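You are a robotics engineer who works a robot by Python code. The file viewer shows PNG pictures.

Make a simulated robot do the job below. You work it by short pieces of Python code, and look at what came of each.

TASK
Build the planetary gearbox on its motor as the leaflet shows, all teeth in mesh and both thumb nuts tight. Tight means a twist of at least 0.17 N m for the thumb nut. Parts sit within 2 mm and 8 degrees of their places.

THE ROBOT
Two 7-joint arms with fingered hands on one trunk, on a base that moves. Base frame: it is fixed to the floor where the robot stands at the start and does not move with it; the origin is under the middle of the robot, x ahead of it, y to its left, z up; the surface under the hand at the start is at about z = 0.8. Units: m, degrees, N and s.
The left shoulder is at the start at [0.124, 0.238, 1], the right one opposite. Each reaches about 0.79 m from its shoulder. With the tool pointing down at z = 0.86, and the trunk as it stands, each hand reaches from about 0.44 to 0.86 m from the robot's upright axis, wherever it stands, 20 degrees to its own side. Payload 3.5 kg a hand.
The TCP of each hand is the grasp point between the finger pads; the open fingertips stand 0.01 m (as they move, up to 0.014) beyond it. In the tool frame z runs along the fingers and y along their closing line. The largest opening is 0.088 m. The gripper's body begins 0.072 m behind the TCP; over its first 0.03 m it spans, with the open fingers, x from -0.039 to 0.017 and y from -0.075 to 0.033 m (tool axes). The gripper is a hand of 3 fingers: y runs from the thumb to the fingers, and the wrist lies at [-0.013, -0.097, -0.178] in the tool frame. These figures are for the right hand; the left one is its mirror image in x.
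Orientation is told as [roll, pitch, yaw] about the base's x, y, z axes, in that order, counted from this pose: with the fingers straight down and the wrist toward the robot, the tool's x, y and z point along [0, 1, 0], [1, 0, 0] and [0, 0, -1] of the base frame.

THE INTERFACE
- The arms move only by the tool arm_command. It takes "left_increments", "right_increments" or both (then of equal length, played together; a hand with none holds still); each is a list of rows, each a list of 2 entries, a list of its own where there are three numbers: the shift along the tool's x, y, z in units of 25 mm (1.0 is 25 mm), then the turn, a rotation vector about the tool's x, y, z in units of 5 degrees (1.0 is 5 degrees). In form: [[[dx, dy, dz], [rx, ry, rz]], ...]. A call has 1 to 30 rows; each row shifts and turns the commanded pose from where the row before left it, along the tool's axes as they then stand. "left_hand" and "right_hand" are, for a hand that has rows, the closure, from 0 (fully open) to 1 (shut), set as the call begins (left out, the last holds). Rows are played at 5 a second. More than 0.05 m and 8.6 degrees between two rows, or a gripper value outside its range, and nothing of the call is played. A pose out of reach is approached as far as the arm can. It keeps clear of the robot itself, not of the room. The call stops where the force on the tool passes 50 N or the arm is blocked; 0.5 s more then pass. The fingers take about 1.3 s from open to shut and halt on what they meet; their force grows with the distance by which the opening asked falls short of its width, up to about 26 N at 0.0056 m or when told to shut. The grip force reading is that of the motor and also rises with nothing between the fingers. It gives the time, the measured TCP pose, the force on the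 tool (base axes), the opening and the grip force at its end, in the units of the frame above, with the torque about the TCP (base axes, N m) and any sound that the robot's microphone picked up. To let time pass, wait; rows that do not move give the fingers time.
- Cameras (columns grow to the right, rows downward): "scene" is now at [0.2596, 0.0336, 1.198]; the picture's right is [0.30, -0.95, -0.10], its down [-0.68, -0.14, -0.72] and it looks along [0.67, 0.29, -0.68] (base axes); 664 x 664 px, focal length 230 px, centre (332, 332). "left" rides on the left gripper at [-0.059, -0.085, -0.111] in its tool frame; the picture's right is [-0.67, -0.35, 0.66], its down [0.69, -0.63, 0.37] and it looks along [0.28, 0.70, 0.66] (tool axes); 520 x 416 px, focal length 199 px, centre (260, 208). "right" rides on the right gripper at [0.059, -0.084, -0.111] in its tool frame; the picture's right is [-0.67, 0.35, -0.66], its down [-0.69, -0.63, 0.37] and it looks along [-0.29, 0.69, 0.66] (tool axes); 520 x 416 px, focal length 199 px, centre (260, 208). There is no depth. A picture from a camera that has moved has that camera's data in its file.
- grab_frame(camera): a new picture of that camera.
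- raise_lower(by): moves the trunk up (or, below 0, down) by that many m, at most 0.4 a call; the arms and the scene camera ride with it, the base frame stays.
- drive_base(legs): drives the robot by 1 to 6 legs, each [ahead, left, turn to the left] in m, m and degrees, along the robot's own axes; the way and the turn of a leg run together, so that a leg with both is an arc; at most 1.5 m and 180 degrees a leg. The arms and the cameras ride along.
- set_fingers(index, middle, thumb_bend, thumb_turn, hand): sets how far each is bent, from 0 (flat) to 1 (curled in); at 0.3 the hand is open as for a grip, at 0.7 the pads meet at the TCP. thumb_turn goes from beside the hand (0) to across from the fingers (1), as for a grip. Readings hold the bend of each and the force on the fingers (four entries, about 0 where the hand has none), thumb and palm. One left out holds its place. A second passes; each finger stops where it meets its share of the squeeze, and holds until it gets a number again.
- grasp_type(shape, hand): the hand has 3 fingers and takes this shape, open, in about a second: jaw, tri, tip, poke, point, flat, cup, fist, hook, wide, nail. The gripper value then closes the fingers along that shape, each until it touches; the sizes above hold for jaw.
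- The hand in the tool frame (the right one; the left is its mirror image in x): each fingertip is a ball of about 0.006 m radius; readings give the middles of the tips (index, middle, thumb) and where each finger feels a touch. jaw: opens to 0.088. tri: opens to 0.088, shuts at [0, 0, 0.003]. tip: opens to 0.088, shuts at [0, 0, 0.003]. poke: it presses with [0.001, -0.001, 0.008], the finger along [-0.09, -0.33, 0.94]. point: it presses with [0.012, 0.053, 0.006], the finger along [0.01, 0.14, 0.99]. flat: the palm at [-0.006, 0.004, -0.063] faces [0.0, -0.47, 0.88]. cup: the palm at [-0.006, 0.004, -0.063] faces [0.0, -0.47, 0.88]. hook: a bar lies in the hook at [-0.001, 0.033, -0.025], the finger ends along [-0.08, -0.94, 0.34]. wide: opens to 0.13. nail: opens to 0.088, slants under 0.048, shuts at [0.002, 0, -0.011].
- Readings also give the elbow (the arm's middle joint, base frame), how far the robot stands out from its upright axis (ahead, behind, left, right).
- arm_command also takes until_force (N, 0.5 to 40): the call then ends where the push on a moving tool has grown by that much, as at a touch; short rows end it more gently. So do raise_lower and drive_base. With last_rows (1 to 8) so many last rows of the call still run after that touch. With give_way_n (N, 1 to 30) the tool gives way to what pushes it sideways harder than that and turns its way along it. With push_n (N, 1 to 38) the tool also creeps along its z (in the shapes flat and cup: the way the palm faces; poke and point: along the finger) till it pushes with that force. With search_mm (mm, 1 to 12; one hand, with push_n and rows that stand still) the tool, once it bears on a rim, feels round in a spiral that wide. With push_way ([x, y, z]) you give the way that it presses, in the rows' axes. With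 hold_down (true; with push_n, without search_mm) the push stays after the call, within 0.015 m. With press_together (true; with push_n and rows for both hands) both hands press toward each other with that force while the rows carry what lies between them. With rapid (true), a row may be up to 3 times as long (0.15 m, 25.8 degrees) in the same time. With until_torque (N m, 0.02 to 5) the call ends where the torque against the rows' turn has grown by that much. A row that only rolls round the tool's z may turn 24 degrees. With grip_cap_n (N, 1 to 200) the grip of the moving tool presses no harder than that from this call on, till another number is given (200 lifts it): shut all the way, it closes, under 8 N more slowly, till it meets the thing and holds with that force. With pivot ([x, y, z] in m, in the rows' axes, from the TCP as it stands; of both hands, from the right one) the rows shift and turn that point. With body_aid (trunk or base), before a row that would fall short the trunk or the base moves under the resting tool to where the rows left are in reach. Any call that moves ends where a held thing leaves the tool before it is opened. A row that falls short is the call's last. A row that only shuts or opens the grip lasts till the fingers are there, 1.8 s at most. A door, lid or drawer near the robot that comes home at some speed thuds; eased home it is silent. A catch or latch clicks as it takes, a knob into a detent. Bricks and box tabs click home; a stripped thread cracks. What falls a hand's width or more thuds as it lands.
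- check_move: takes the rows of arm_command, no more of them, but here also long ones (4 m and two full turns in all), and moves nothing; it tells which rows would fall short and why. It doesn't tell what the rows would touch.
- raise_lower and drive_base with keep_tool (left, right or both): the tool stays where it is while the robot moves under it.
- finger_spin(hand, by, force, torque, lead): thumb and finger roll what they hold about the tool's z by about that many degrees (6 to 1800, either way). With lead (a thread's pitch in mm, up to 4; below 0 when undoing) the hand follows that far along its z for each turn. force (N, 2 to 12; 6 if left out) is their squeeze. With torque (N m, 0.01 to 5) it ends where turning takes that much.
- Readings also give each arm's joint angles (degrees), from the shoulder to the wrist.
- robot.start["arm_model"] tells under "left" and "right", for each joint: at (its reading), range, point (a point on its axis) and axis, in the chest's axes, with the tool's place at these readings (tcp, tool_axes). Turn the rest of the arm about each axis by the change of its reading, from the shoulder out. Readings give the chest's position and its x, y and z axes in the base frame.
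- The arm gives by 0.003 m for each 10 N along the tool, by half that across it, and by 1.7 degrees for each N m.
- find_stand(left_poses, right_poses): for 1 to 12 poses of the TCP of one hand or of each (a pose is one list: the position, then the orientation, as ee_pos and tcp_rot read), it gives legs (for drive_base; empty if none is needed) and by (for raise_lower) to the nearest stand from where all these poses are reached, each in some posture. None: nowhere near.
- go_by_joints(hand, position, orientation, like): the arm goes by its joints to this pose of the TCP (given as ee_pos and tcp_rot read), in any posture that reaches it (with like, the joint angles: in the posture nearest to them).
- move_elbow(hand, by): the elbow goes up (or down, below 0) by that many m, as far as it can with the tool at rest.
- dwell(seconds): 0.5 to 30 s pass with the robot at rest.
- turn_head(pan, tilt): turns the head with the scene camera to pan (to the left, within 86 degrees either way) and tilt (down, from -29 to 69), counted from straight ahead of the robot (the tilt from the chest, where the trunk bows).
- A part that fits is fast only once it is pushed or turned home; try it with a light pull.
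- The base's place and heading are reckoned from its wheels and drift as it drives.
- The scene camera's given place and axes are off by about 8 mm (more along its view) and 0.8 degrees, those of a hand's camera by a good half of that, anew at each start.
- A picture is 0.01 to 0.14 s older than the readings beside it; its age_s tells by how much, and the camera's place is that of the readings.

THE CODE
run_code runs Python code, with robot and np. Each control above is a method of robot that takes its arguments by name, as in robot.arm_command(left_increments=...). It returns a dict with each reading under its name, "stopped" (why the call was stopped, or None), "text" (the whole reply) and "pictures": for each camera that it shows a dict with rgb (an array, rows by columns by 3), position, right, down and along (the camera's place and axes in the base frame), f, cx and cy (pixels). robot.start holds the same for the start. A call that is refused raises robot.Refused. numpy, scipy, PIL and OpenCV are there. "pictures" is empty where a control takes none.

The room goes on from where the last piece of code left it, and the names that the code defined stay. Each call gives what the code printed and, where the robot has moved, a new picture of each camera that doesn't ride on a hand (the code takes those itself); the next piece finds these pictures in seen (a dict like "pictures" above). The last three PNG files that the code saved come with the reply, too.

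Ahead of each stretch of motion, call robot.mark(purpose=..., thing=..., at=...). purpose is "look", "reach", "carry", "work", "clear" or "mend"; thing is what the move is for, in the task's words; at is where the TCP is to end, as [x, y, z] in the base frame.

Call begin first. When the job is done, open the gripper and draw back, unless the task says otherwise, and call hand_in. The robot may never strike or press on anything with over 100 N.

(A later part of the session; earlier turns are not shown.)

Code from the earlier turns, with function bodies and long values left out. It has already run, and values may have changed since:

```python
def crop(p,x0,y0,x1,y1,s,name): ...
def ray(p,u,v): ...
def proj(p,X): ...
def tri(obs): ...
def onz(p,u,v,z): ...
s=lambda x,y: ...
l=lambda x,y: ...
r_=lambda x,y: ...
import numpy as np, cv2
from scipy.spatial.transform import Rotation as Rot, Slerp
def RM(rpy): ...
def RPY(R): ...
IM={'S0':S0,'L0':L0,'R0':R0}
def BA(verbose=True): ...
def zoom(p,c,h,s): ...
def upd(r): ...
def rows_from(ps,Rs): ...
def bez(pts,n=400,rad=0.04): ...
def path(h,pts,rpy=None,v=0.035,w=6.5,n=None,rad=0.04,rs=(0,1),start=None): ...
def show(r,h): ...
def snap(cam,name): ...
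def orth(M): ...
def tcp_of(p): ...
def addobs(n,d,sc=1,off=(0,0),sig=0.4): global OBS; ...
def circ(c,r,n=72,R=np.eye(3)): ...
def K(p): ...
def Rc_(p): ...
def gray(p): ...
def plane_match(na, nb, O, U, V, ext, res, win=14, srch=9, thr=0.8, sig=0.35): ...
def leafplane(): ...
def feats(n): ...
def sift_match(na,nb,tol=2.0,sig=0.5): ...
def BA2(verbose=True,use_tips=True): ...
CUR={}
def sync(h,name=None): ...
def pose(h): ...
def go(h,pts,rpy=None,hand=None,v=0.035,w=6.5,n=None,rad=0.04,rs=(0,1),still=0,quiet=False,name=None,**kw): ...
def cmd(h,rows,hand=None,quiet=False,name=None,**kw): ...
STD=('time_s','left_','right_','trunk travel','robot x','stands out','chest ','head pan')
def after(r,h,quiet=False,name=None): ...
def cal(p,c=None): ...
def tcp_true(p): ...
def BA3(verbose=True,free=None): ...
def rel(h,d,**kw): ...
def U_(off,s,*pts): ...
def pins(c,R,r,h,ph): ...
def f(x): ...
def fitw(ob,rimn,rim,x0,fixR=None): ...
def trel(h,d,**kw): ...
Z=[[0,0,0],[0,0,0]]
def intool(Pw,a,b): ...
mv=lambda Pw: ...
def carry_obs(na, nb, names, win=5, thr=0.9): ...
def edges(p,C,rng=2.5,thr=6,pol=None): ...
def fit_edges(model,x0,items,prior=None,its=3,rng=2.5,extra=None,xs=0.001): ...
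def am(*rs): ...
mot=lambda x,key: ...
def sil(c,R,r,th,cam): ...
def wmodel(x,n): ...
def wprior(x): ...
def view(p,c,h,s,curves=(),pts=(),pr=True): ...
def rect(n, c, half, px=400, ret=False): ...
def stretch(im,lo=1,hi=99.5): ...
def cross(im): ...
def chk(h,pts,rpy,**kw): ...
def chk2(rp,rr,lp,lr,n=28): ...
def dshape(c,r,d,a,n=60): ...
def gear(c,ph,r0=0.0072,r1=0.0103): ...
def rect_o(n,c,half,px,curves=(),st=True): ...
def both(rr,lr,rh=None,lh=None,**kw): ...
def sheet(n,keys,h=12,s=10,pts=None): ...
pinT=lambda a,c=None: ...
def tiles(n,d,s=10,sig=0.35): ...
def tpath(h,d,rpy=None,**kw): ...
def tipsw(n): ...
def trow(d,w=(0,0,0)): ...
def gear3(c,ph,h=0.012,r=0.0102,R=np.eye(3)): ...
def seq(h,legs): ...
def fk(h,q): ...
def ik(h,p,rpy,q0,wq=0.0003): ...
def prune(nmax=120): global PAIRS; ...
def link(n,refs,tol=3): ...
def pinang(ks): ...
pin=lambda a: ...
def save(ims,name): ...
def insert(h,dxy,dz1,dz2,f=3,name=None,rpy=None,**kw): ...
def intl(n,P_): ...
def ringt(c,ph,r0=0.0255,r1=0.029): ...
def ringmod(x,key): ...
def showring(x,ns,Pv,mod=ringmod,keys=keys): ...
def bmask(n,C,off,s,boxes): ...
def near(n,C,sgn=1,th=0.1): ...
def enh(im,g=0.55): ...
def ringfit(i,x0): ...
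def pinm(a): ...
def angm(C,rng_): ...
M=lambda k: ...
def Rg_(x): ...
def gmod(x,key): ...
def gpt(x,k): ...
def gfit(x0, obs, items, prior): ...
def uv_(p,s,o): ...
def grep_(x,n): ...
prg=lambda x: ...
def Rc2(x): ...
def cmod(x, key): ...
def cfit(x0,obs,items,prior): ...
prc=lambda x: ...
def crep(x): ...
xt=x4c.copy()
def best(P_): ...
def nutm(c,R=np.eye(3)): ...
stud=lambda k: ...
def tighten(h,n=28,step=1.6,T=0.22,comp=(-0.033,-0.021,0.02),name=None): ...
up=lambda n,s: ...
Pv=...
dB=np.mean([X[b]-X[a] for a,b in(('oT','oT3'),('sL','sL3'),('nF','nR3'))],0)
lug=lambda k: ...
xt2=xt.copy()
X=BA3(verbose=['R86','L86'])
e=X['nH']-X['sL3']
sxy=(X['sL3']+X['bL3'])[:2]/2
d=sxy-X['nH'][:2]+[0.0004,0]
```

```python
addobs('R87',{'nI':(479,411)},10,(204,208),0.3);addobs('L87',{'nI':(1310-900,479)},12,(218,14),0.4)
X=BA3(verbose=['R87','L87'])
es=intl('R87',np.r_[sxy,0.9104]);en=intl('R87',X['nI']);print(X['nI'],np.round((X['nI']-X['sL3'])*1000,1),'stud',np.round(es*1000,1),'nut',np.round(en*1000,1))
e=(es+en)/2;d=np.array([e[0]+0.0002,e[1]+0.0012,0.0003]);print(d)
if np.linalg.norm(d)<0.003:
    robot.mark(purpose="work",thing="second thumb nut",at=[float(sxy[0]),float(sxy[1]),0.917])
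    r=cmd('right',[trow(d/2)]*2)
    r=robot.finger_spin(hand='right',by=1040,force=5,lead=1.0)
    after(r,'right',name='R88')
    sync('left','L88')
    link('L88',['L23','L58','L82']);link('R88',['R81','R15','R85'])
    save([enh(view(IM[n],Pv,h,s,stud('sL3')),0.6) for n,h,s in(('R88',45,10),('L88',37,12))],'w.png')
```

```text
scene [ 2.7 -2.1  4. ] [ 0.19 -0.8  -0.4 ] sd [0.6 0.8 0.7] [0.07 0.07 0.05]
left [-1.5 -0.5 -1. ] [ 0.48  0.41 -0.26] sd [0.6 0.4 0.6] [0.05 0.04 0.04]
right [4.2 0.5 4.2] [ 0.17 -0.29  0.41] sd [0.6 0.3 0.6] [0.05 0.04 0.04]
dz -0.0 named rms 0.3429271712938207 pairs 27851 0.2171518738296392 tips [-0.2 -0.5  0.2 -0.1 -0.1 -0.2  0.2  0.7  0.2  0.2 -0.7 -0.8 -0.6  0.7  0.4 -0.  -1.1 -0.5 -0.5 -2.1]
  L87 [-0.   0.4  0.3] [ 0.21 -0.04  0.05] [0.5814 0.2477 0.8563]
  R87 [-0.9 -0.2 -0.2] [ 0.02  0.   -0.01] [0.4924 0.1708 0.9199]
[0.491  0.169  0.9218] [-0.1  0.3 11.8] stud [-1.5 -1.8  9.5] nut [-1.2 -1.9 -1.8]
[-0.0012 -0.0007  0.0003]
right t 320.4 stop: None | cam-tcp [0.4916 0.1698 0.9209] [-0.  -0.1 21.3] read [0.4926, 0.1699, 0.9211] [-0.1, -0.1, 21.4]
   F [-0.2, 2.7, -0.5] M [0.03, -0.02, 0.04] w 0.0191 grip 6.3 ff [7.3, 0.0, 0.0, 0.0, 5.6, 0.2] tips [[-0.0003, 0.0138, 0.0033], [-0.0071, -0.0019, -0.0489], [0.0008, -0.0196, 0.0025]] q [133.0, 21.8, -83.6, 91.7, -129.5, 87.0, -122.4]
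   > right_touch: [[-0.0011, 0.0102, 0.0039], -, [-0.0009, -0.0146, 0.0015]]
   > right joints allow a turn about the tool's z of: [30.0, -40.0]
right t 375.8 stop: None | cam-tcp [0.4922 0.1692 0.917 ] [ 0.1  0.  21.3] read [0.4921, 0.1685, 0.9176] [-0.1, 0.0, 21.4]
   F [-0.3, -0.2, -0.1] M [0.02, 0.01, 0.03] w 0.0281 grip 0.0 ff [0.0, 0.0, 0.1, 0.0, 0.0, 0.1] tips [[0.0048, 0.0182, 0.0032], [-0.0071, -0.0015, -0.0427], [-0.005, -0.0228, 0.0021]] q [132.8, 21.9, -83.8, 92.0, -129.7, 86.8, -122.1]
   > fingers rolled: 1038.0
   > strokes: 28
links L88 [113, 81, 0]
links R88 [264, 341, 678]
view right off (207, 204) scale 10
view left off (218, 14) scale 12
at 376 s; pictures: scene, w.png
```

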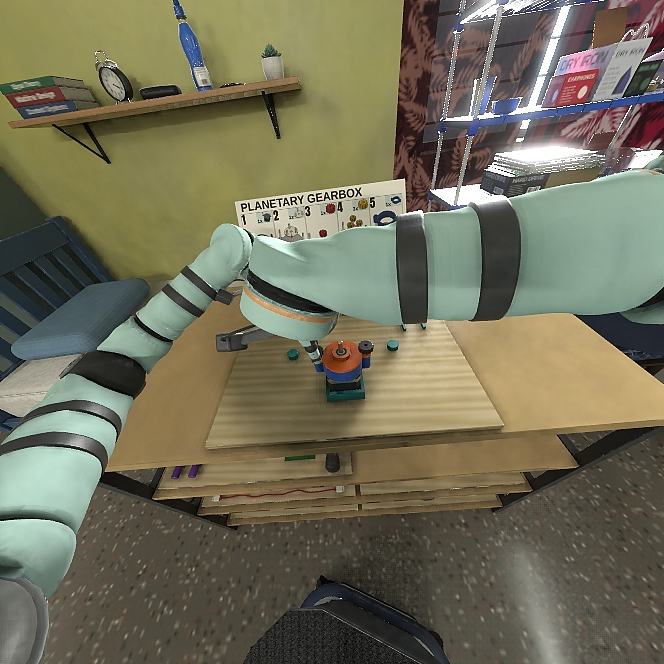

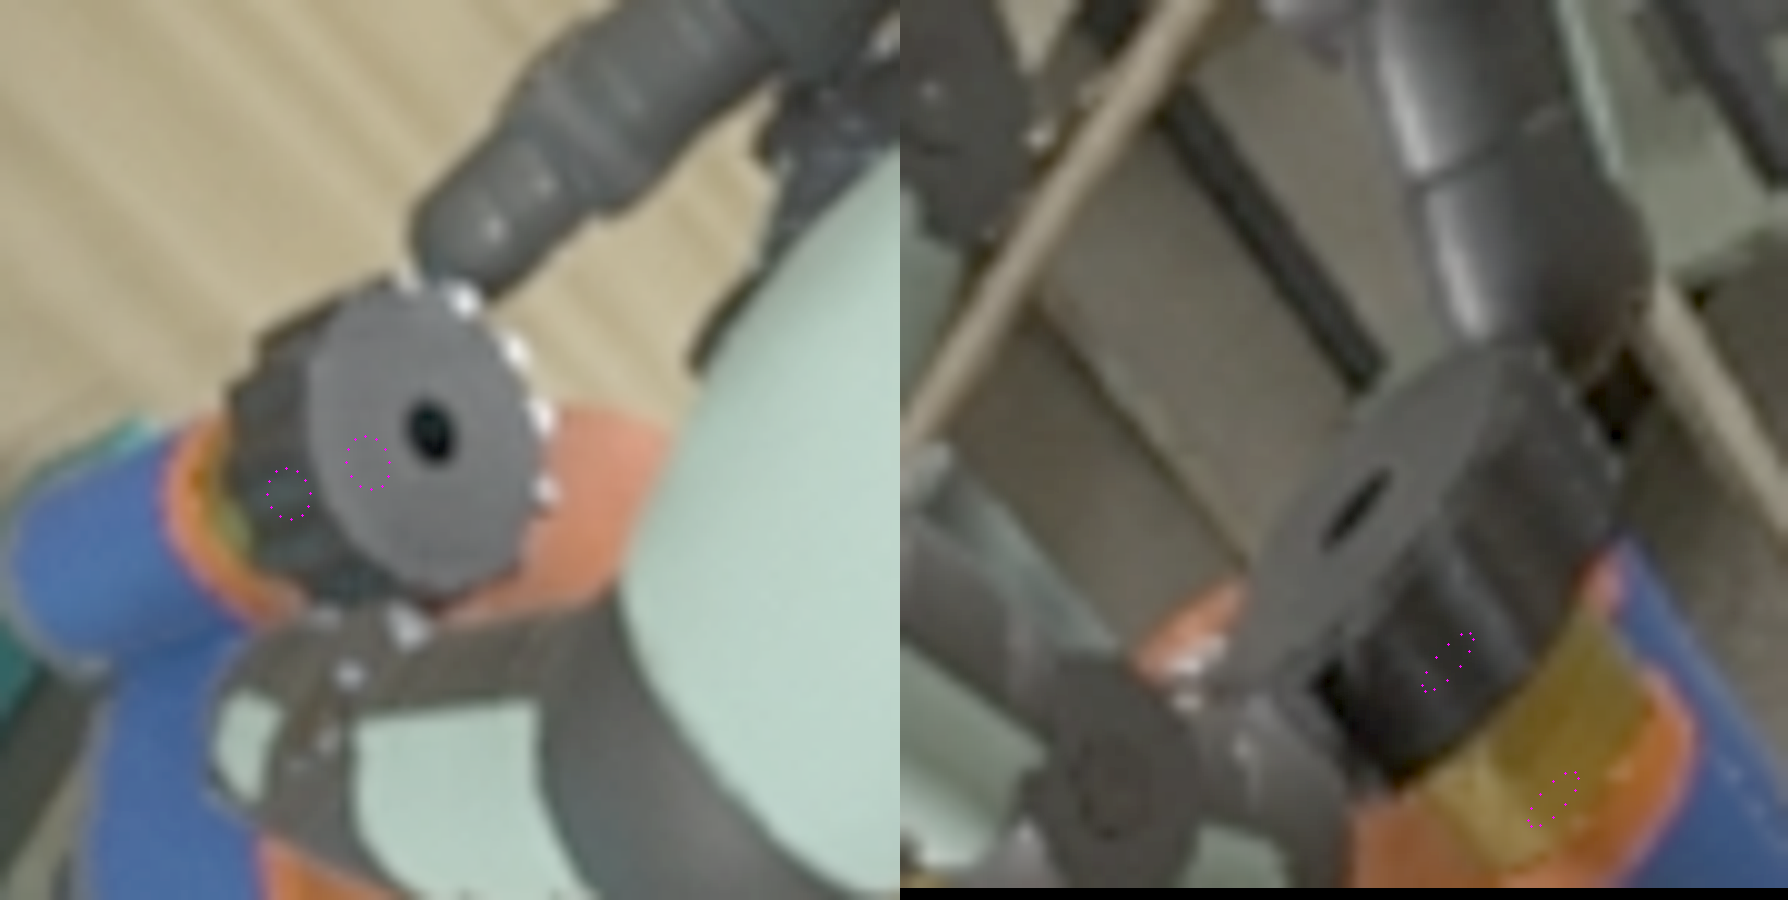

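```python
addobs('R88',{'nJ':(430,433)},10,(207,204),0.3);addobs('L88',{'nJ':(1357-900,510)},12,(218,14),0.4)
X=BA3(verbose=['R88','L88'])
en=intl('R88',X['nJ']);print(X['nJ'],np.round((X['nJ']-X['sL3'])*1000,1),'nut',np.round(en*1000,1))
r=robot.finger_spin(hand='right',by=200,force=8,lead=0.5)
after(r,'right',name='R89')
sync('left','L89')
link('L89',['L23','L58','L82']);link('R89',['R81','R15','R85'])
save([enh(view(IM[n],Pv,h,s,stud('sL3')),0.6) for n,h,s in(('R89',45,10),('L89',37,12))],'w.png')
```

```text
scene [ 2.7 -2.2  4. ] [ 0.19 -0.8  -0.4 ] sd [0.6 0.8 0.7] [0.07 0.07 0.05]
left [-1.5 -0.5 -1. ] [ 0.49  0.42 -0.26] sd [0.6 0.4 0.6] [0.05 0.04 0.04]
right [4.2 0.5 4.2] [ 0.17 -0.29  0.41] sd [0.6 0.3 0.6] [0.05 0.04 0.04]
dz -0.0 named rms 0.3423163839265386 pairs 28405 0.21715015751454364 tips [-0.2 -0.5  0.2 -0.1 -0.  -0.2  0.2  0.7  0.2  0.2 -0.7 -0.8 -0.6  0.7  0.4 -0.1 -1.1 -0.5 -0.5 -2.1]
  L88 [0.  0.1 0.2] [0.2  0.   0.06] [0.5814 0.2471 0.8562]
  R88 [-0.4 -0.1  0.2] [-0.08 -0.09 -0.01] [0.492  0.1689 0.9174]
[0.4902 0.1689 0.9189] [-0.9  0.3  9. ] nut [ 0.7 -1.7 -1.5]
right t 419.2 stop: None | cam-tcp [0.4925 0.1686 0.9155] [-0.1  0.  30.5] read [0.4934, 0.1688, 0.9163] [-0.1, 0.0, 30.5]
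   F [0.1, -0.1, 0.0] M [-0.01, 0.01, 0.0] w 0.0275 grip 0.1 ff [0.1, 0.0, 0.1, 0.0, 0.0, 0.1] tips [[-0.0005, 0.0193, 0.0034], [-0.0072, -0.0041, -0.0404], [0.0002, -0.0199, 0.0022]] q [133.1, 24.3, -85.7, 93.4, -124.6, 77.5, -126.8]
   > left_mean force: [-0.15, -0.01, -0.16]
   > right_mean force: [-0.19, 0.34, 0.31]
   > fingers rolled: 200.0
   > strokes: 7
links L89 [121, 87, 0]
links R89 [157, 205, 464]
view right off (207, 203) scale 10
view left off (218, 14) scale 12
at 419 s; pictures: scene, w.png
```

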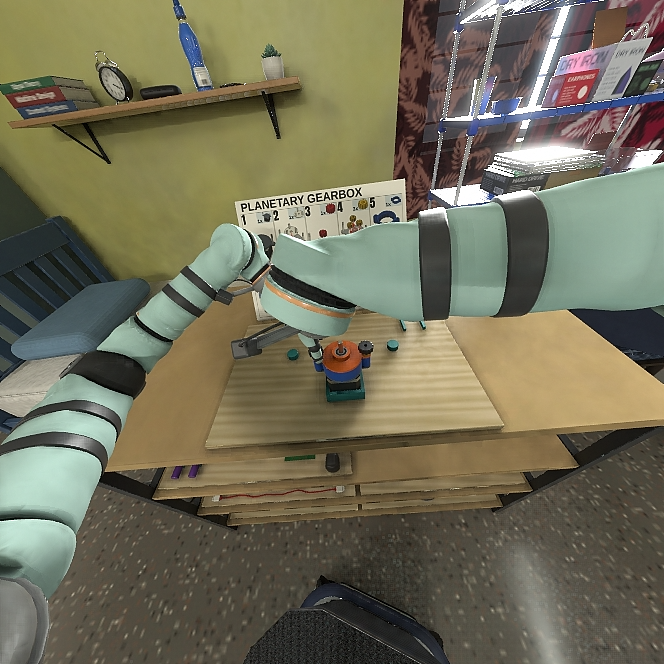

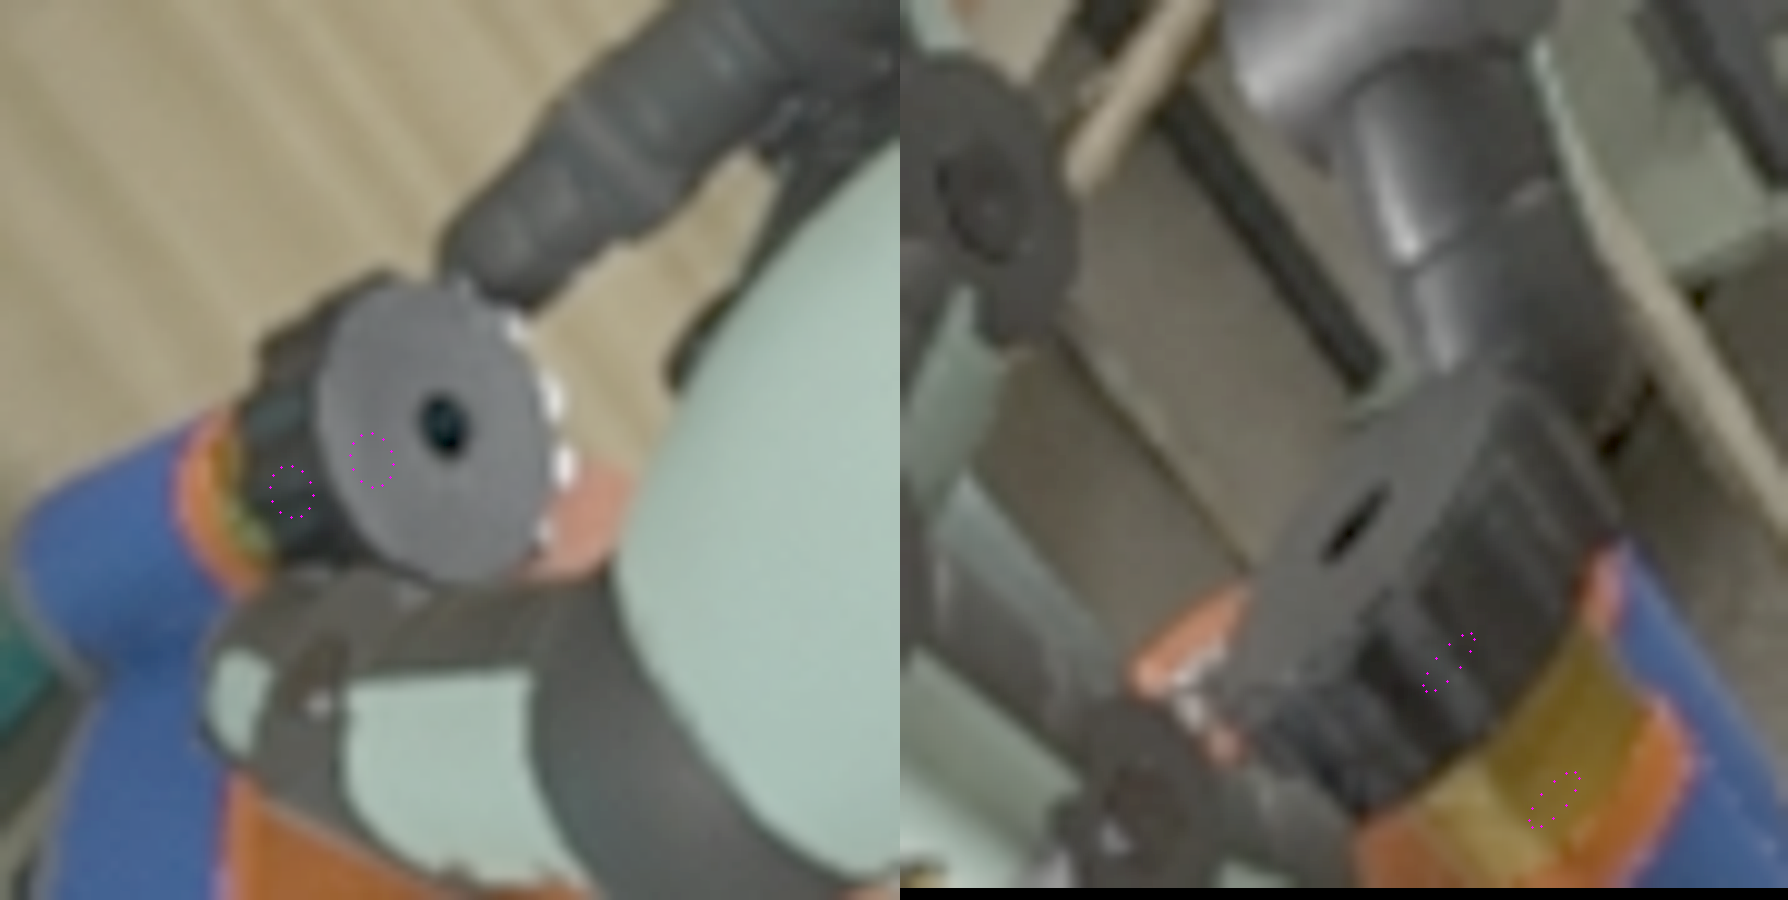

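```python
print([l for l in r['text'].split('\n') if not l.startswith(('left_','right_'))])
addobs('R89',{'nK':(444,425)},10,(207,203),0.3);addobs('L89',{'nK':(1358-900,523)},12,(218,14),0.4)
X=BA3(verbose=['R89','L89'])
en=intl('R89',X['nK']);print(X['nK'],np.round((X['nK']-X['sL3'])*1000,1),'nut',np.round(en*1000,1))
print(robot.check_move(right_increments=[trow([0,0,0],[0,0,2])]*22)['text'].split('\n')[0])
```

```text
['time_s: 419.2', 'trunk travel left (down, up): [-0.098, 0.356]', 'robot x, y, heading: [-0.0007, -0.0005, 0.2]', 'stands out: [0.649, 0.241, 0.523, 0.296]', 'chest position: [0.0745, 0.0021, 1.0067]', 'chest axes: [[0.9434, -0.0005, -0.3316], [0.0, 1.0, -0.0016], [0.3316, 0.0015, 0.9434]]', 'head pan, tilt: [18.7, 25.1]', 'fingers rolled: 200.0', 'strokes: 7']
scene [ 2.7 -2.2  4. ] [ 0.19 -0.79 -0.4 ] sd [0.6 0.8 0.7] [0.07 0.07 0.05]
left [-1.5 -0.5 -1. ] [ 0.49  0.42 -0.26] sd [0.6 0.4 0.6] [0.04 0.04 0.04]
right [4.2 0.5 4.2] [ 0.17 -0.29  0.42] sd [0.6 0.3 0.6] [0.05 0.04 0.04]
dz -0.0 named rms 0.34182472755938903 pairs 28972 0.21730938579822182 tips [-0.2 -0.5  0.2 -0.1 -0.1 -0.2  0.2  0.7  0.2  0.2 -0.7 -0.9 -0.6  0.7  0.4 -0.1 -1.1 -0.5 -0.5 -2.2]
  L89 [ 0.  -0.1  0.2] [0.17 0.01 0.05] [0.5813 0.2469 0.8563]
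  R89 [-0.3 -0.2 -0. ] [ 0.09  0.   -0.07] [0.4921 0.1685 0.9155]
[0.4907 0.169  0.9187] [-0.4  0.3  8.8] nut [ 1.2 -1.  -3.2]
every row is in reach
at 419 s; pictures: scene
```

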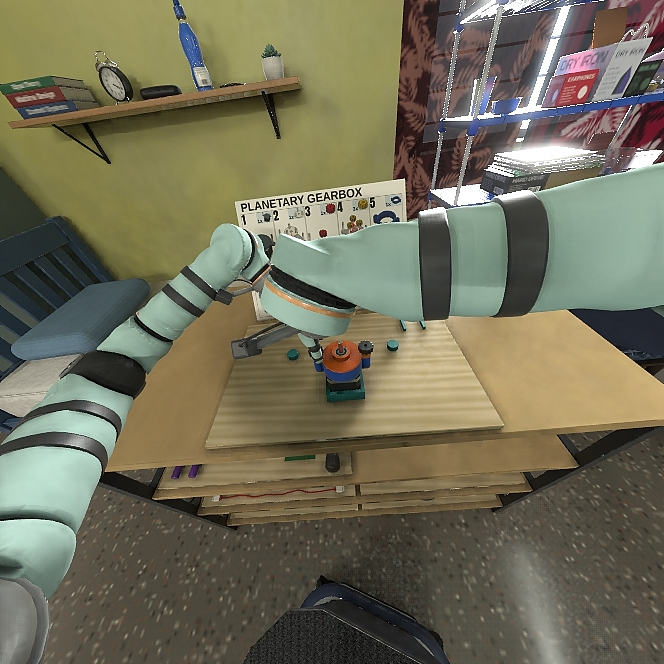

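```python
def tighten2(h,n=22,step=1.6,T=0.23,comp=(-0.02,-0.02,0.01),name=None):
    R_=CUR[h][1].copy();rows=[]
    for i in range(n):
        rows.append(trow(R_.T@(np.array(comp)*step/1000),[0,0,step]));R_=R_@Rot.from_euler('z',step,degrees=True).as_matrix()
    r1=robot.arm_command(**{h+'_increments':rows},until_torque=T)
    r2=robot.arm_command(**{h+'_increments':[Z]*2,h+'_hand':0.62})
    print('STROKE',r1['time_s'],r1['stopped'],r1[h+'_tcp_rot'],'F',r1[h+'_ft_force'],'M',r1[h+'_moment'],'w',r1[h+'_width'],r1[h+'_finger forces'],r1[h+'_fingertips'],r1.get(h+'_touch'))
    print([l for l in r1['text'].split('\n')+r2['text'].split('\n') if not l.startswith(STD) and not l.startswith(('left_','right_'))])
    after(r2,h,name=name);return r1
r=cmd('right',[trow([0.0005,-0.0002,0])]*2+[Z]*3,hand=0.845,grip_cap_n=20)
if r['right_finger_force']>13 and np.linalg.norm(r['right_ft_force'])<4:
    r1=tighten2('right',name='R90')
    sync('left','L90')
    save([enh(view(IM[n],Pv,h,s,stud('sL3')),0.6) for n,h,s in(('R90',45,10),('L90',37,12))],'w.png')
```

```text
right t 421.1 stop: None | cam-tcp [0.4904 0.1679 0.9146] [-0.1 -0.  30.4] read [0.4917, 0.1686, 0.9169] [-0.2, -0.1, 30.4]
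   F [-0.9, -1.3, -0.2] M [0.0, -0.04, -0.12] w 0.0192 grip 20.7 ff [15.1, 0.0, 0.1, 0.0, 18.0, 0.0] tips [[0.0047, 0.0139, 0.0023], [-0.0071, -0.0028, -0.0484], [-0.0001, -0.0156, 0.001]] q [133.2, 24.2, -85.7, 93.4, -124.6, 77.7, -126.6]
   > left_mean force: [0.03, 0.09, 0.05]
   > right_mean force: [-1.0, -0.98, -0.21]
   > right_touch: [[0.0047, 0.0107, 0.0027], -, [-0.0006, -0.0132, 0.002]]
   > right joints allow a turn about the tool's z of: [40.0, -30.0]
STROKE 425.0 stopped in row 16 (right hand): the held thing left the tool; the commanded pose is now the measured one [0.3, 0.0, 7.7] F [6.6, 9.9, 3.1] M [-0.03, 0.04, -0.11] w 0.0117 [0.0, 0.0, 0.0, 0.0, 11.8, 0.0] [[0.0012, 0.0129, 0.0038], [-0.0081, -0.0037, -0.0407], [0.0047, -0.0089, 0.0027]] [None, None, [-0.0015, -0.014, -0.0001]]
["right joints allow a turn about the tool's z of: [10.0, -60.0]", 'stopped in row 16 (right hand): the held thing left the tool; the commanded pose is now the measured one', "right joints allow a turn about the tool's z of: [10.0, -60.0]"]
right t 427.3 stop: None | cam-tcp [0.4923 0.1728 0.9208] [0.3 0.3 7.6] read [0.4932, 0.1716, 0.9204] [0.3, 0.0, 7.7]
   F [-0.6, 0.8, 0.1] M [0.01, -0.04, 0.02] w 0.032 grip 0.1 ff [0.0, 0.0, 0.0, 0.0, 0.4, 0.0] tips [[0.0001, 0.0234, 0.0042], [-0.0081, -0.0031, -0.0403], [0.0, -0.0231, 0.0031]] q [139.1, 17.8, -89.2, 87.2, -125.3, 90.6, -111.6]
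   > left_mean force: [0.06, -0.07, -0.07]
   > right_mean force: [0.61, 1.47, -0.1]
   > right_touch: [-, -, [-0.0049, -0.0199, 0.0036]]
   > right joints allow a turn about the tool's z of: [10.0, -60.0]
view right off (208, 210) scale 10
view left off (218, 14) scale 12
at 427 s; pictures: scene, w.png
```

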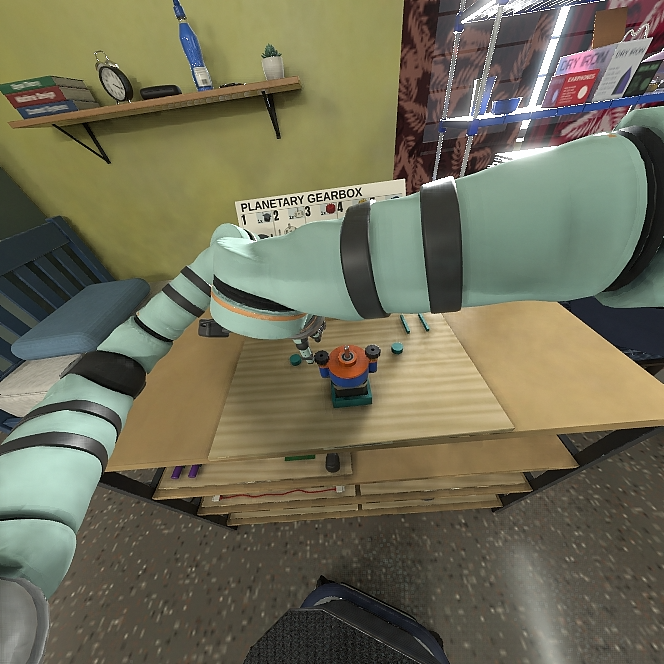

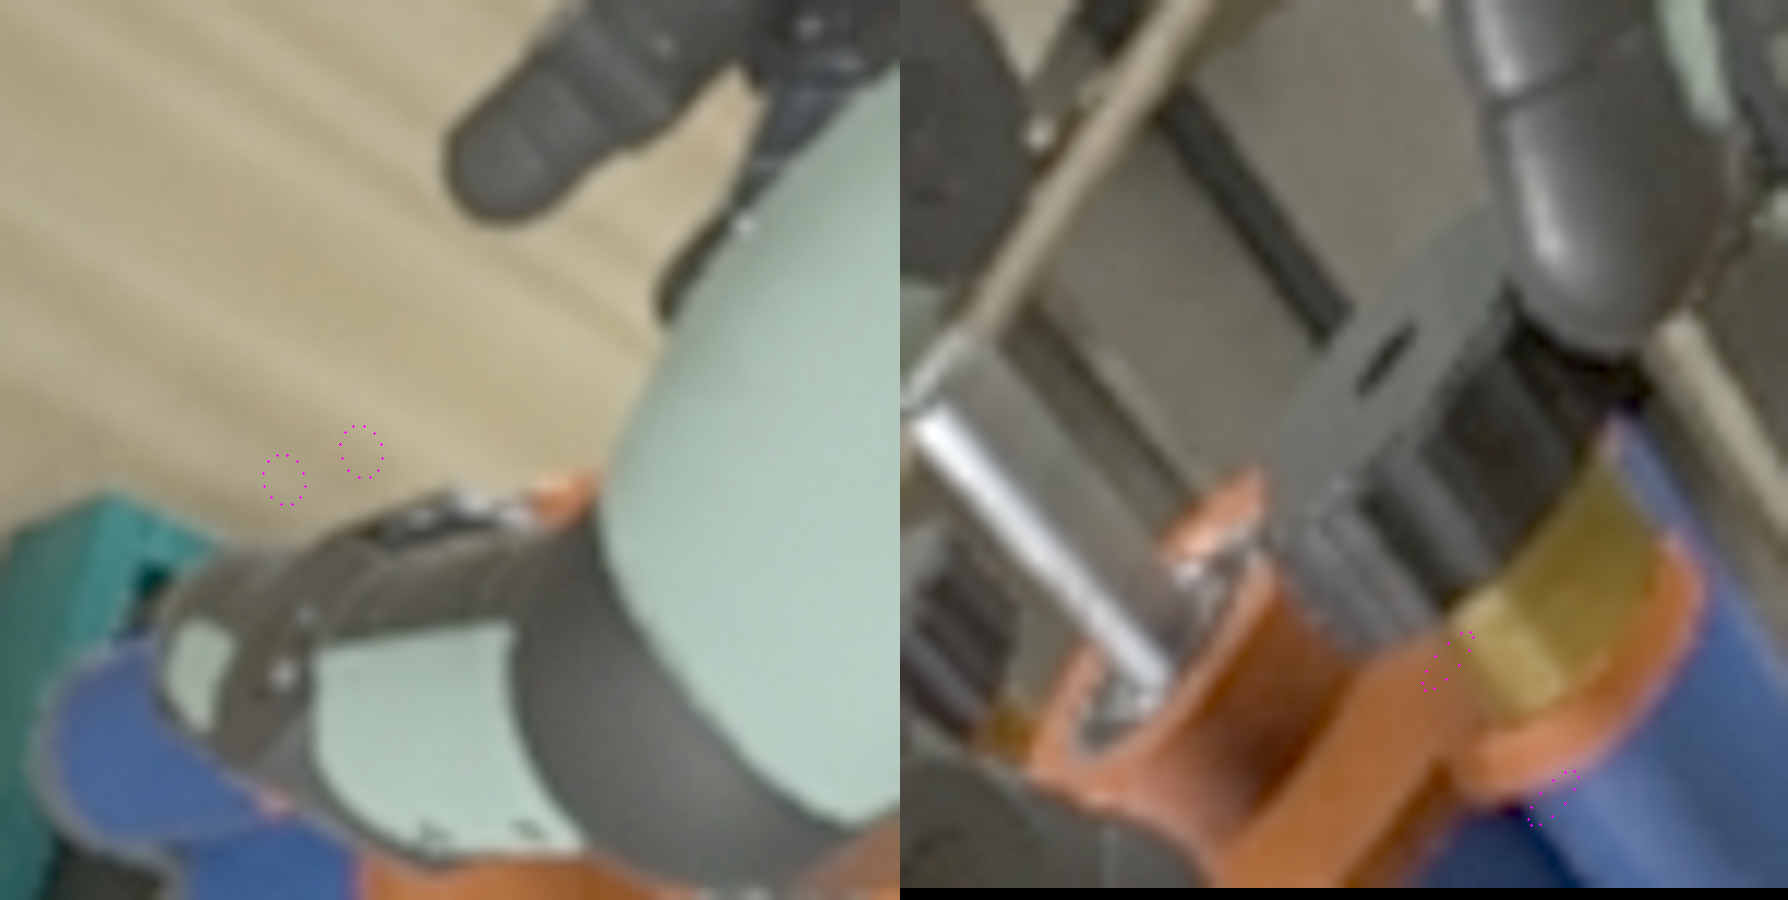

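```python
sync('right','R91');sync('left','L91');snap('scene','S91')
link('L91',['L23','L58']);link('R91',['R15','R20']);link('S91',['S52','S72'])
save([enh(up('R91',1.7),0.7),enh(up('L91',1.7),0.7)],'a.png')
save([view(IM['S72'],(360,385),160,3),view(IM['S91'],(360,385),160,3)],'b.png')
save([enh(view(IM['S91'],(348,362),45,18),0.8)],'c.png')
```

```text
links L91 [113, 66]
links R91 [537, 222]
links S91 [0, 67]
view scene off (200, 225) scale 3
view scene off (200, 225) scale 3
RESIZED 0.9375
view scene off (303, 317) scale 18
at 427 s; pictures: a.png, b.png, c.png
```

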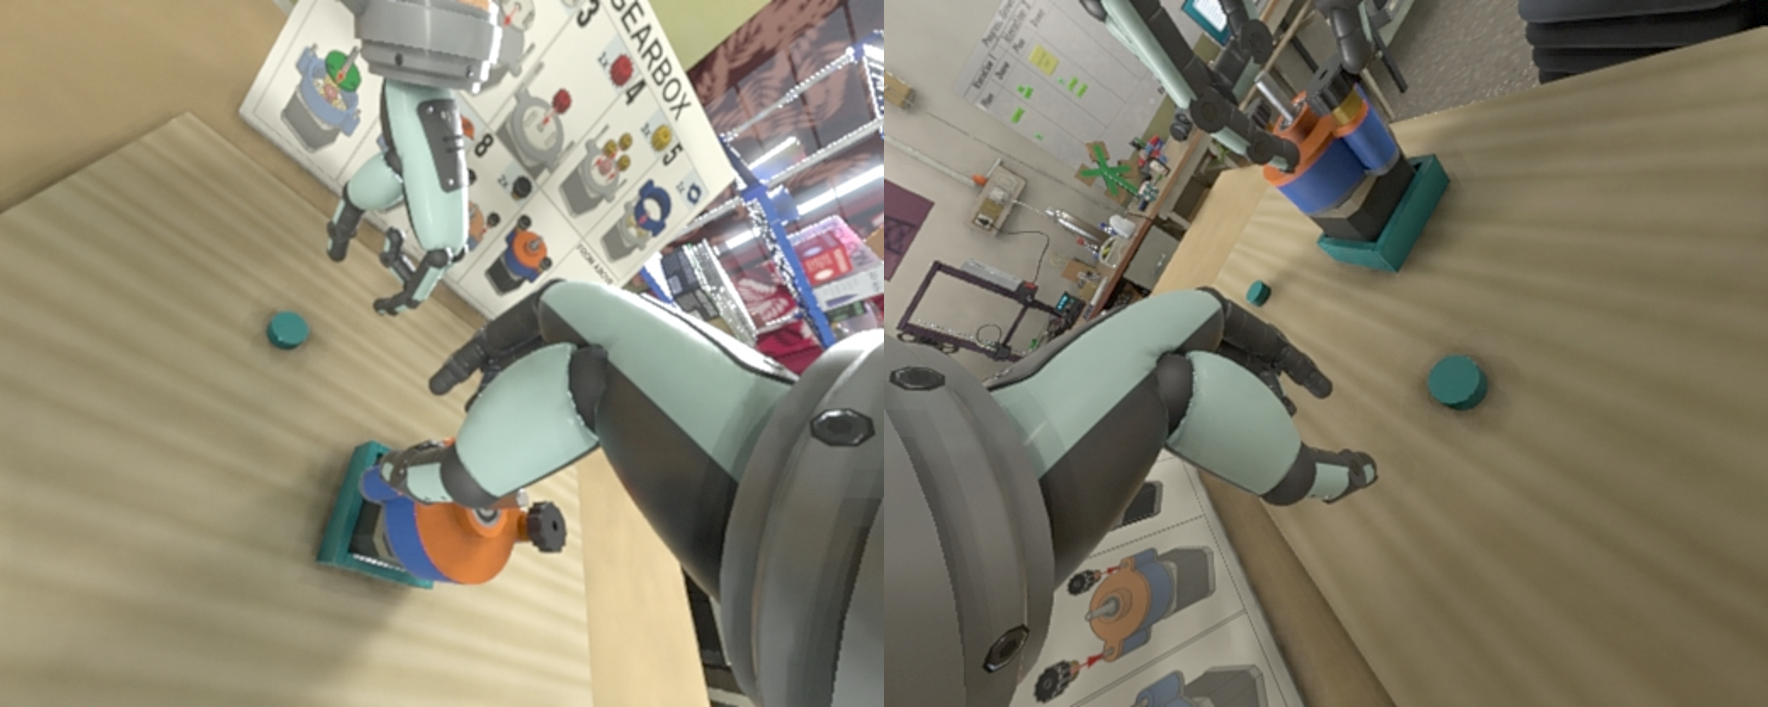

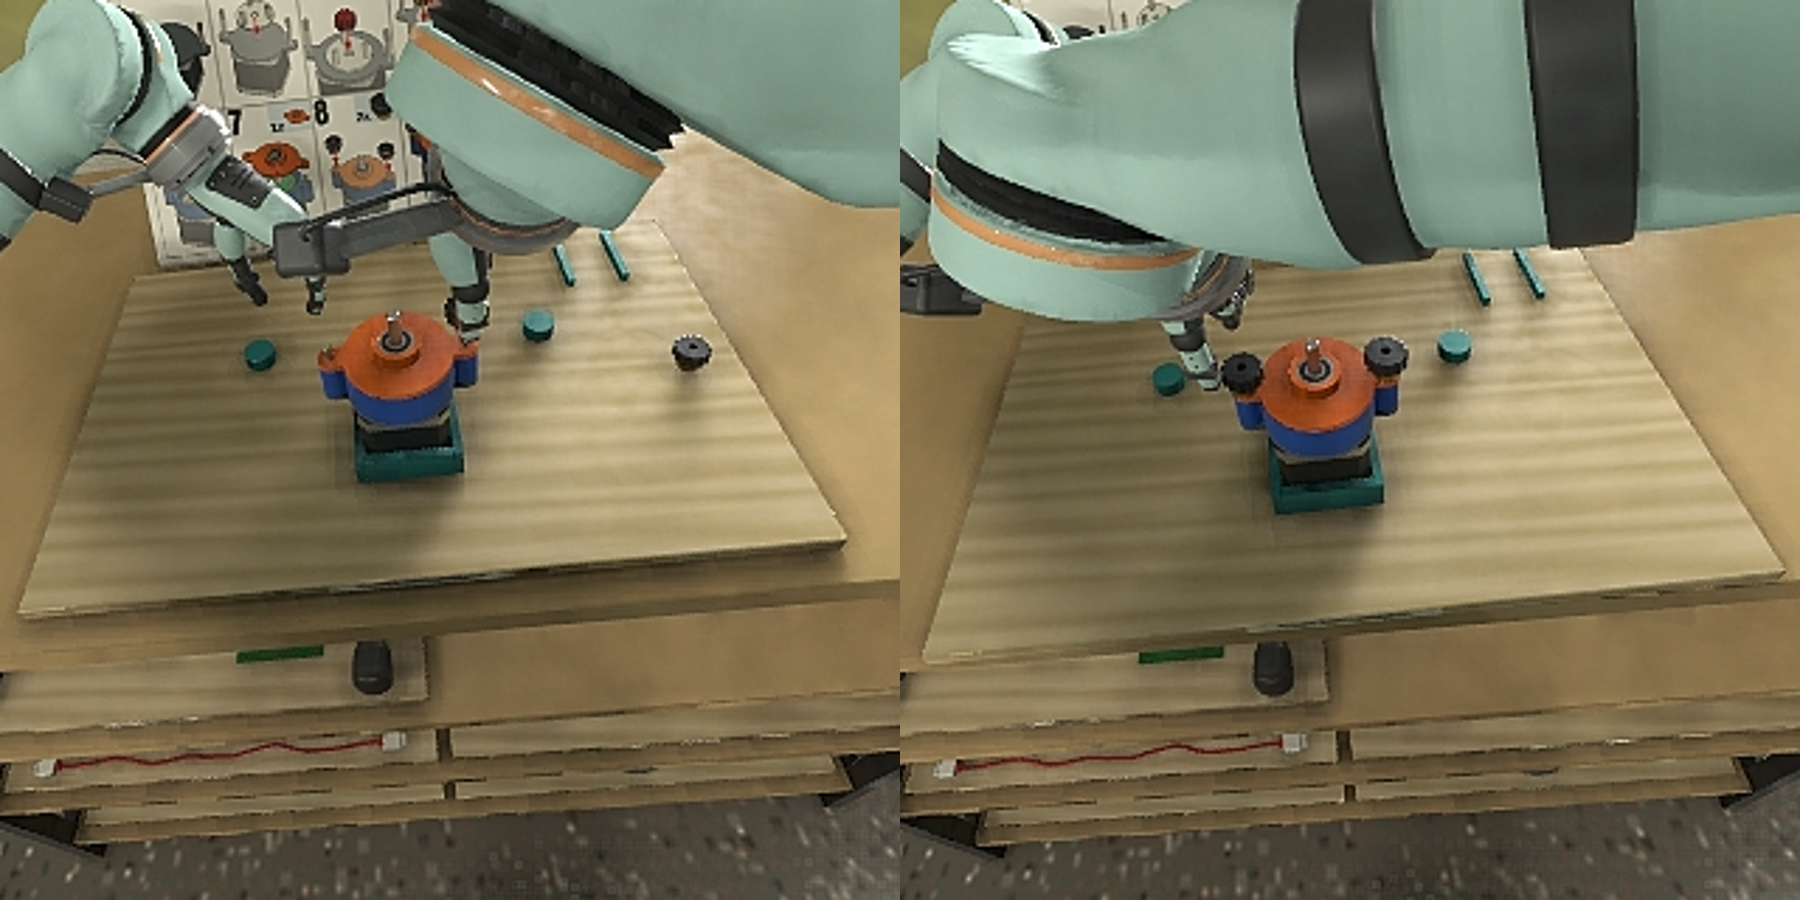

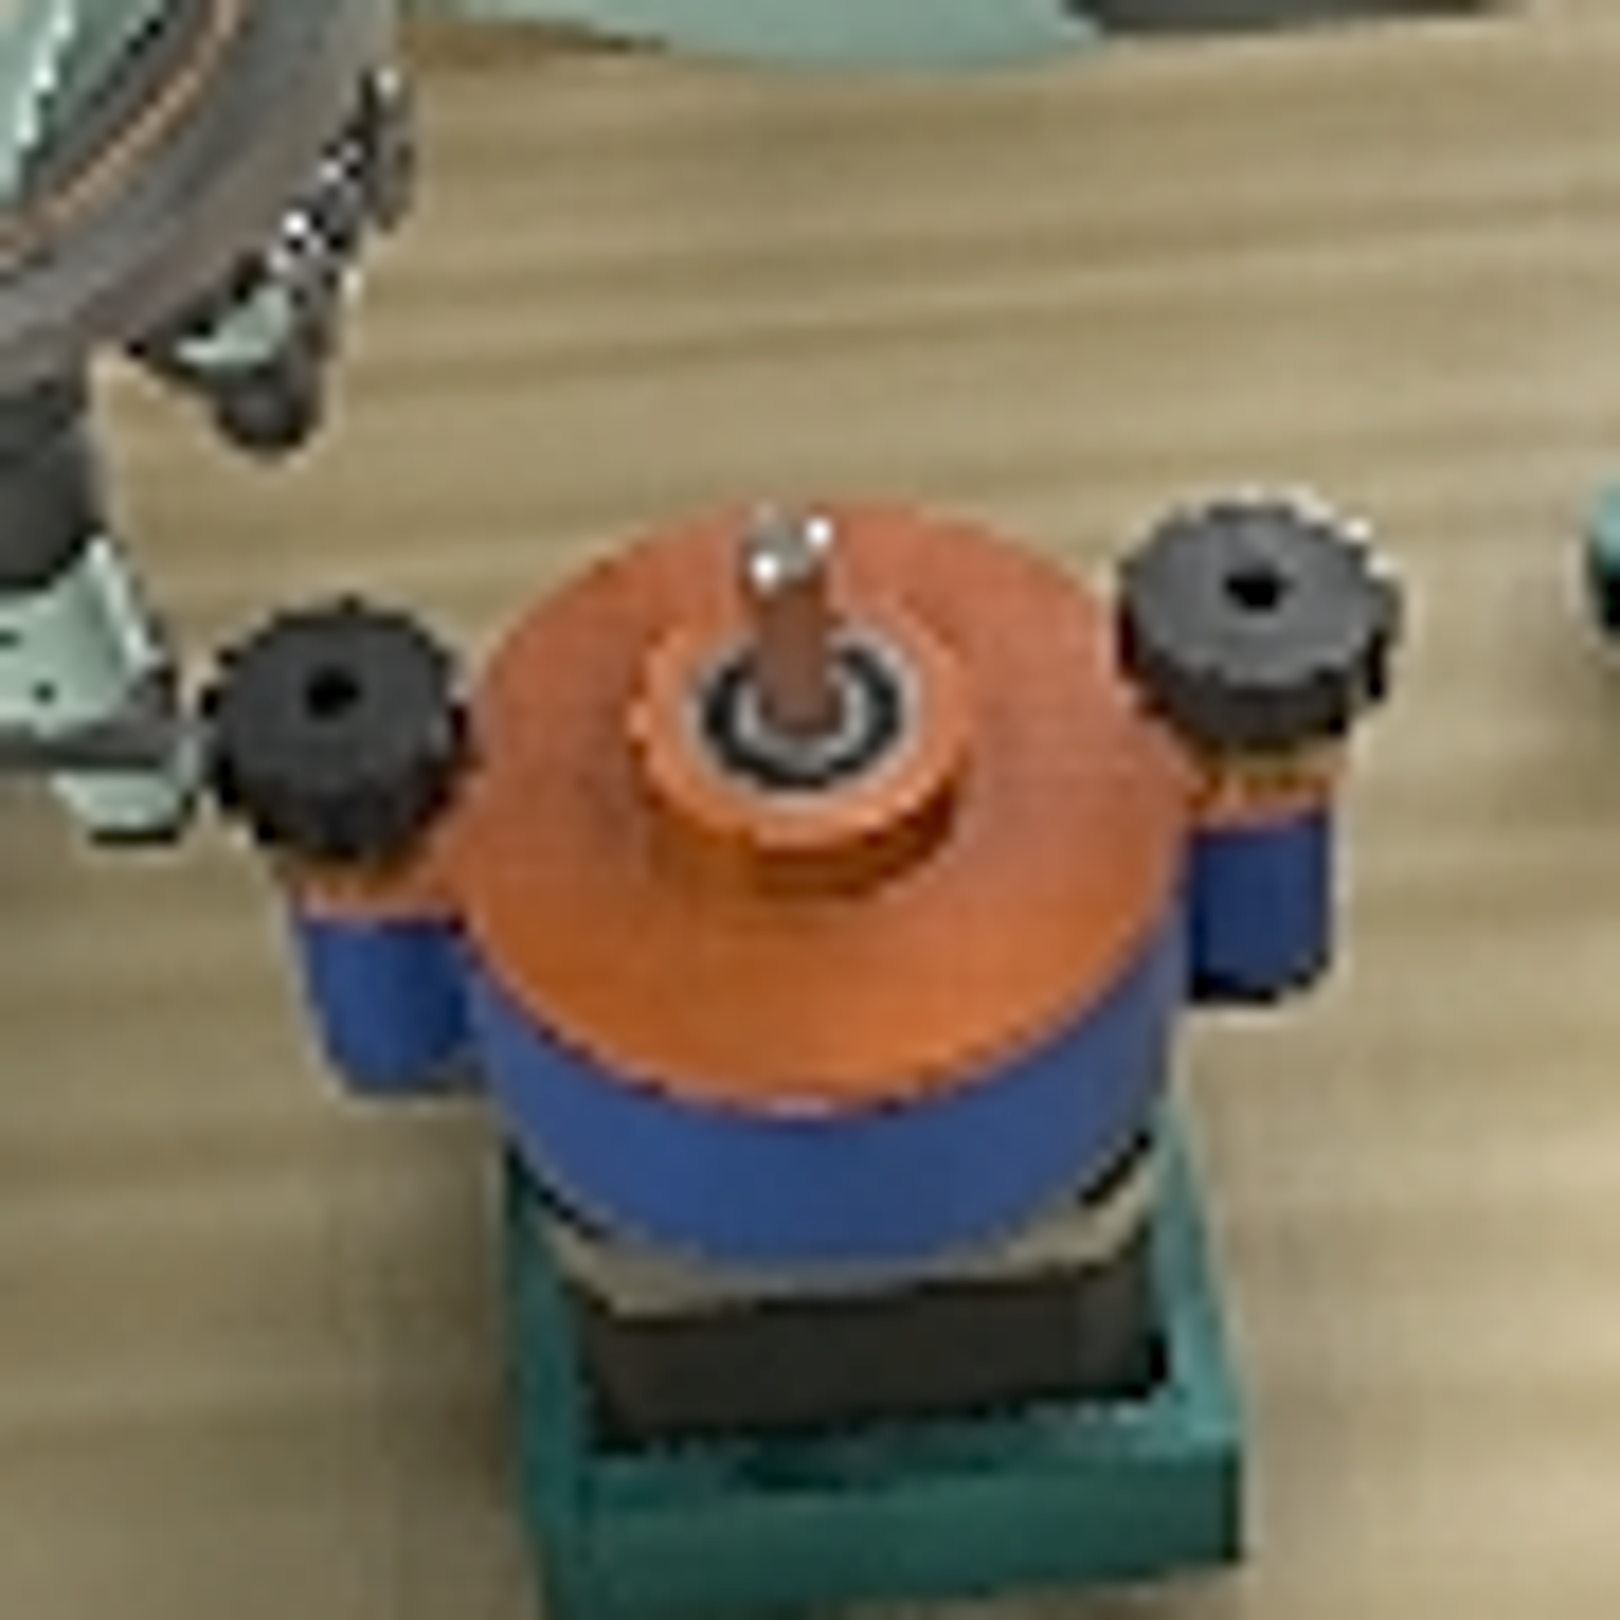

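```python
addobs('S91',{'nL4':(331,691),'nR4':(1253,587),'oT4':(785,540)},18,(303,317),0.35)
addobs('L90',{'nL4':(1386-900,359),'oT4':(935-900,362)},12,(218,14),0.4)
addobs('R91',{'nR4':(553,524)},1.7,(0,0),0.8)
link('L90',['L23','L58'])
X=BA3(verbose=['R91','L90','S91'])
for a,b in(('oT','oT4'),('sL','nL4'),('nF','nR4')): print(b,X[b],np.round((X[b]-X[a])*1000,1))
print(np.round(intl('R91',X['nL4'])*1000,1),np.degrees(np.arctan2(*(X['nR4']-X['nL4'])[[1,0]])))
p0=CUR['right'][0];nl=X['nL4']
for y0,y1 in((50,0),(45,-5),(40,-10)):
    rows=path('right',[p0+[0,0.003,0.016],np.r_[nl[:2],0.936],np.r_[nl[:2],0.916]],[0,0,y0],n=12)+[trow([0,0,0],[0,0,(y0-y1)/15])]*15
    print(y0,y1,robot.check_move(right_increments=rows)['text'].split('\n')[0][:200])
```

```text
links L90 [118, 68]
scene [ 2.7 -2.2  4. ] [ 0.19 -0.8  -0.4 ] sd [0.6 0.8 0.7] [0.07 0.07 0.05]
left [-1.5 -0.5 -1. ] [ 0.48  0.42 -0.27] sd [0.6 0.4 0.6] [0.04 0.04 0.04]
right [4.2 0.5 4.2] [ 0.17 -0.29  0.41] sd [0.6 0.3 0.6] [0.05 0.04 0.04]
dz -0.0 named rms 0.33977527502857385 pairs 29644 0.2176870089520753 tips [-0.2 -0.5  0.2 -0.1 -0.1 -0.2  0.2  0.7  0.2  0.2 -0.7 -0.8 -0.6  0.7  0.4 -0.1 -1.1 -0.5 -0.5 -2.2]
  L90 [0.3 0.  0.4] [ 0.18 -0.05  0.01] [0.5817 0.2471 0.8565]
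  R91 [ 0.3 -0.2 -0.7] [-0.02 -0.08 -0.03] [0.4928 0.1725 0.9203]
  S91 [ 0.2 -0.1  0.1] [-0.07  0.07 -0.05] 
oT4 [0.496  0.1161 0.9315] [-17.5 -16.7   0.6]
nL4 [0.481  0.1545 0.9186] [-18.4 -16.8   8.2]
nR4 [0.5125 0.0788 0.917 ] [-15.9 -15.8  -1.5]
[-16.3 -14.    1.7] -67.39755453560822
50 0 every row is in reach
45 -5 every row is in reach
40 -10 every row is in reach
at 427 s; pictures: scene
```

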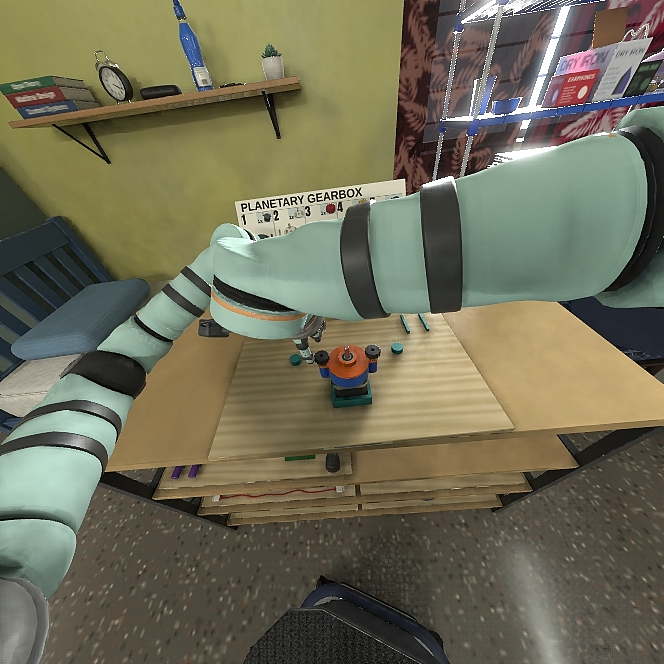

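```python
p0,R0_=CUR['right'][0].copy(),CUR['right'][1].copy()
a=p0+R0_@np.array([0.003,0.001,-0.004]);b=p0+R0_@np.array([0.002,0.001,-0.017])
robot.mark(purpose="mend",thing="second thumb nut",at=[float(nl[0]),float(nl[1]),0.916])
r=go('right',[a,b],None,n=4,rad=0.002,quiet=True)
after(robot.grasp_type(shape='jaw',hand='right'),'right',quiet=True)
Rw=RM([0,0,42]);hv=np.r_[(nl-Rw@np.array([-0.0015,0,0]))[:2],0.934]
r=go('right',[hv],[0,0,42],hand=0.56,name='R92')
sync('left','L92');snap('scene','S92')
link('L92',['L23','L58']);link('R92',['R15','R20','R91','R89']);link('S92',['S52','S72','S91'])
Pv=nl-[0,0,0.005]
save([enh(view(IM[n],Pv,h,s,nutm(nl),tipsw('R92')),0.6) for n,h,s in(('R92',50,9),('L92',45,10))],'w.png')
```

```text
right t 431.8 stop: None | cam-tcp [0.4816 0.1539 0.934 ] [-0.  -0.3 42.4] read [0.4809, 0.1542, 0.9349] [-0.1, -0.3, 42.4]
   F [1.2, -0.1, 0.4] M [-0.02, 0.0, 0.01] w 0.0386 grip 0.1 ff [0.0, 0.1, 0.1, 0.1, 0.0, 0.0] tips [[0.0047, 0.0248, 0.0032], [-0.0084, 0.0252, 0.0027], [0.0001, -0.0248, 0.0017]] q [132.2, 30.2, -83.1, 98.3, -119.2, 71.8, -137.2]
   > right joints allow a turn about the tool's z of: [60.0, -20.0]
links L92 [112, 69]
links R92 [65, 155, 57, 299]
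links S92 [1, 60, 0]
view right off (183, 202) scale 9
view left off (218, 6) scale 10
at 432 s; pictures: scene, w.png
```

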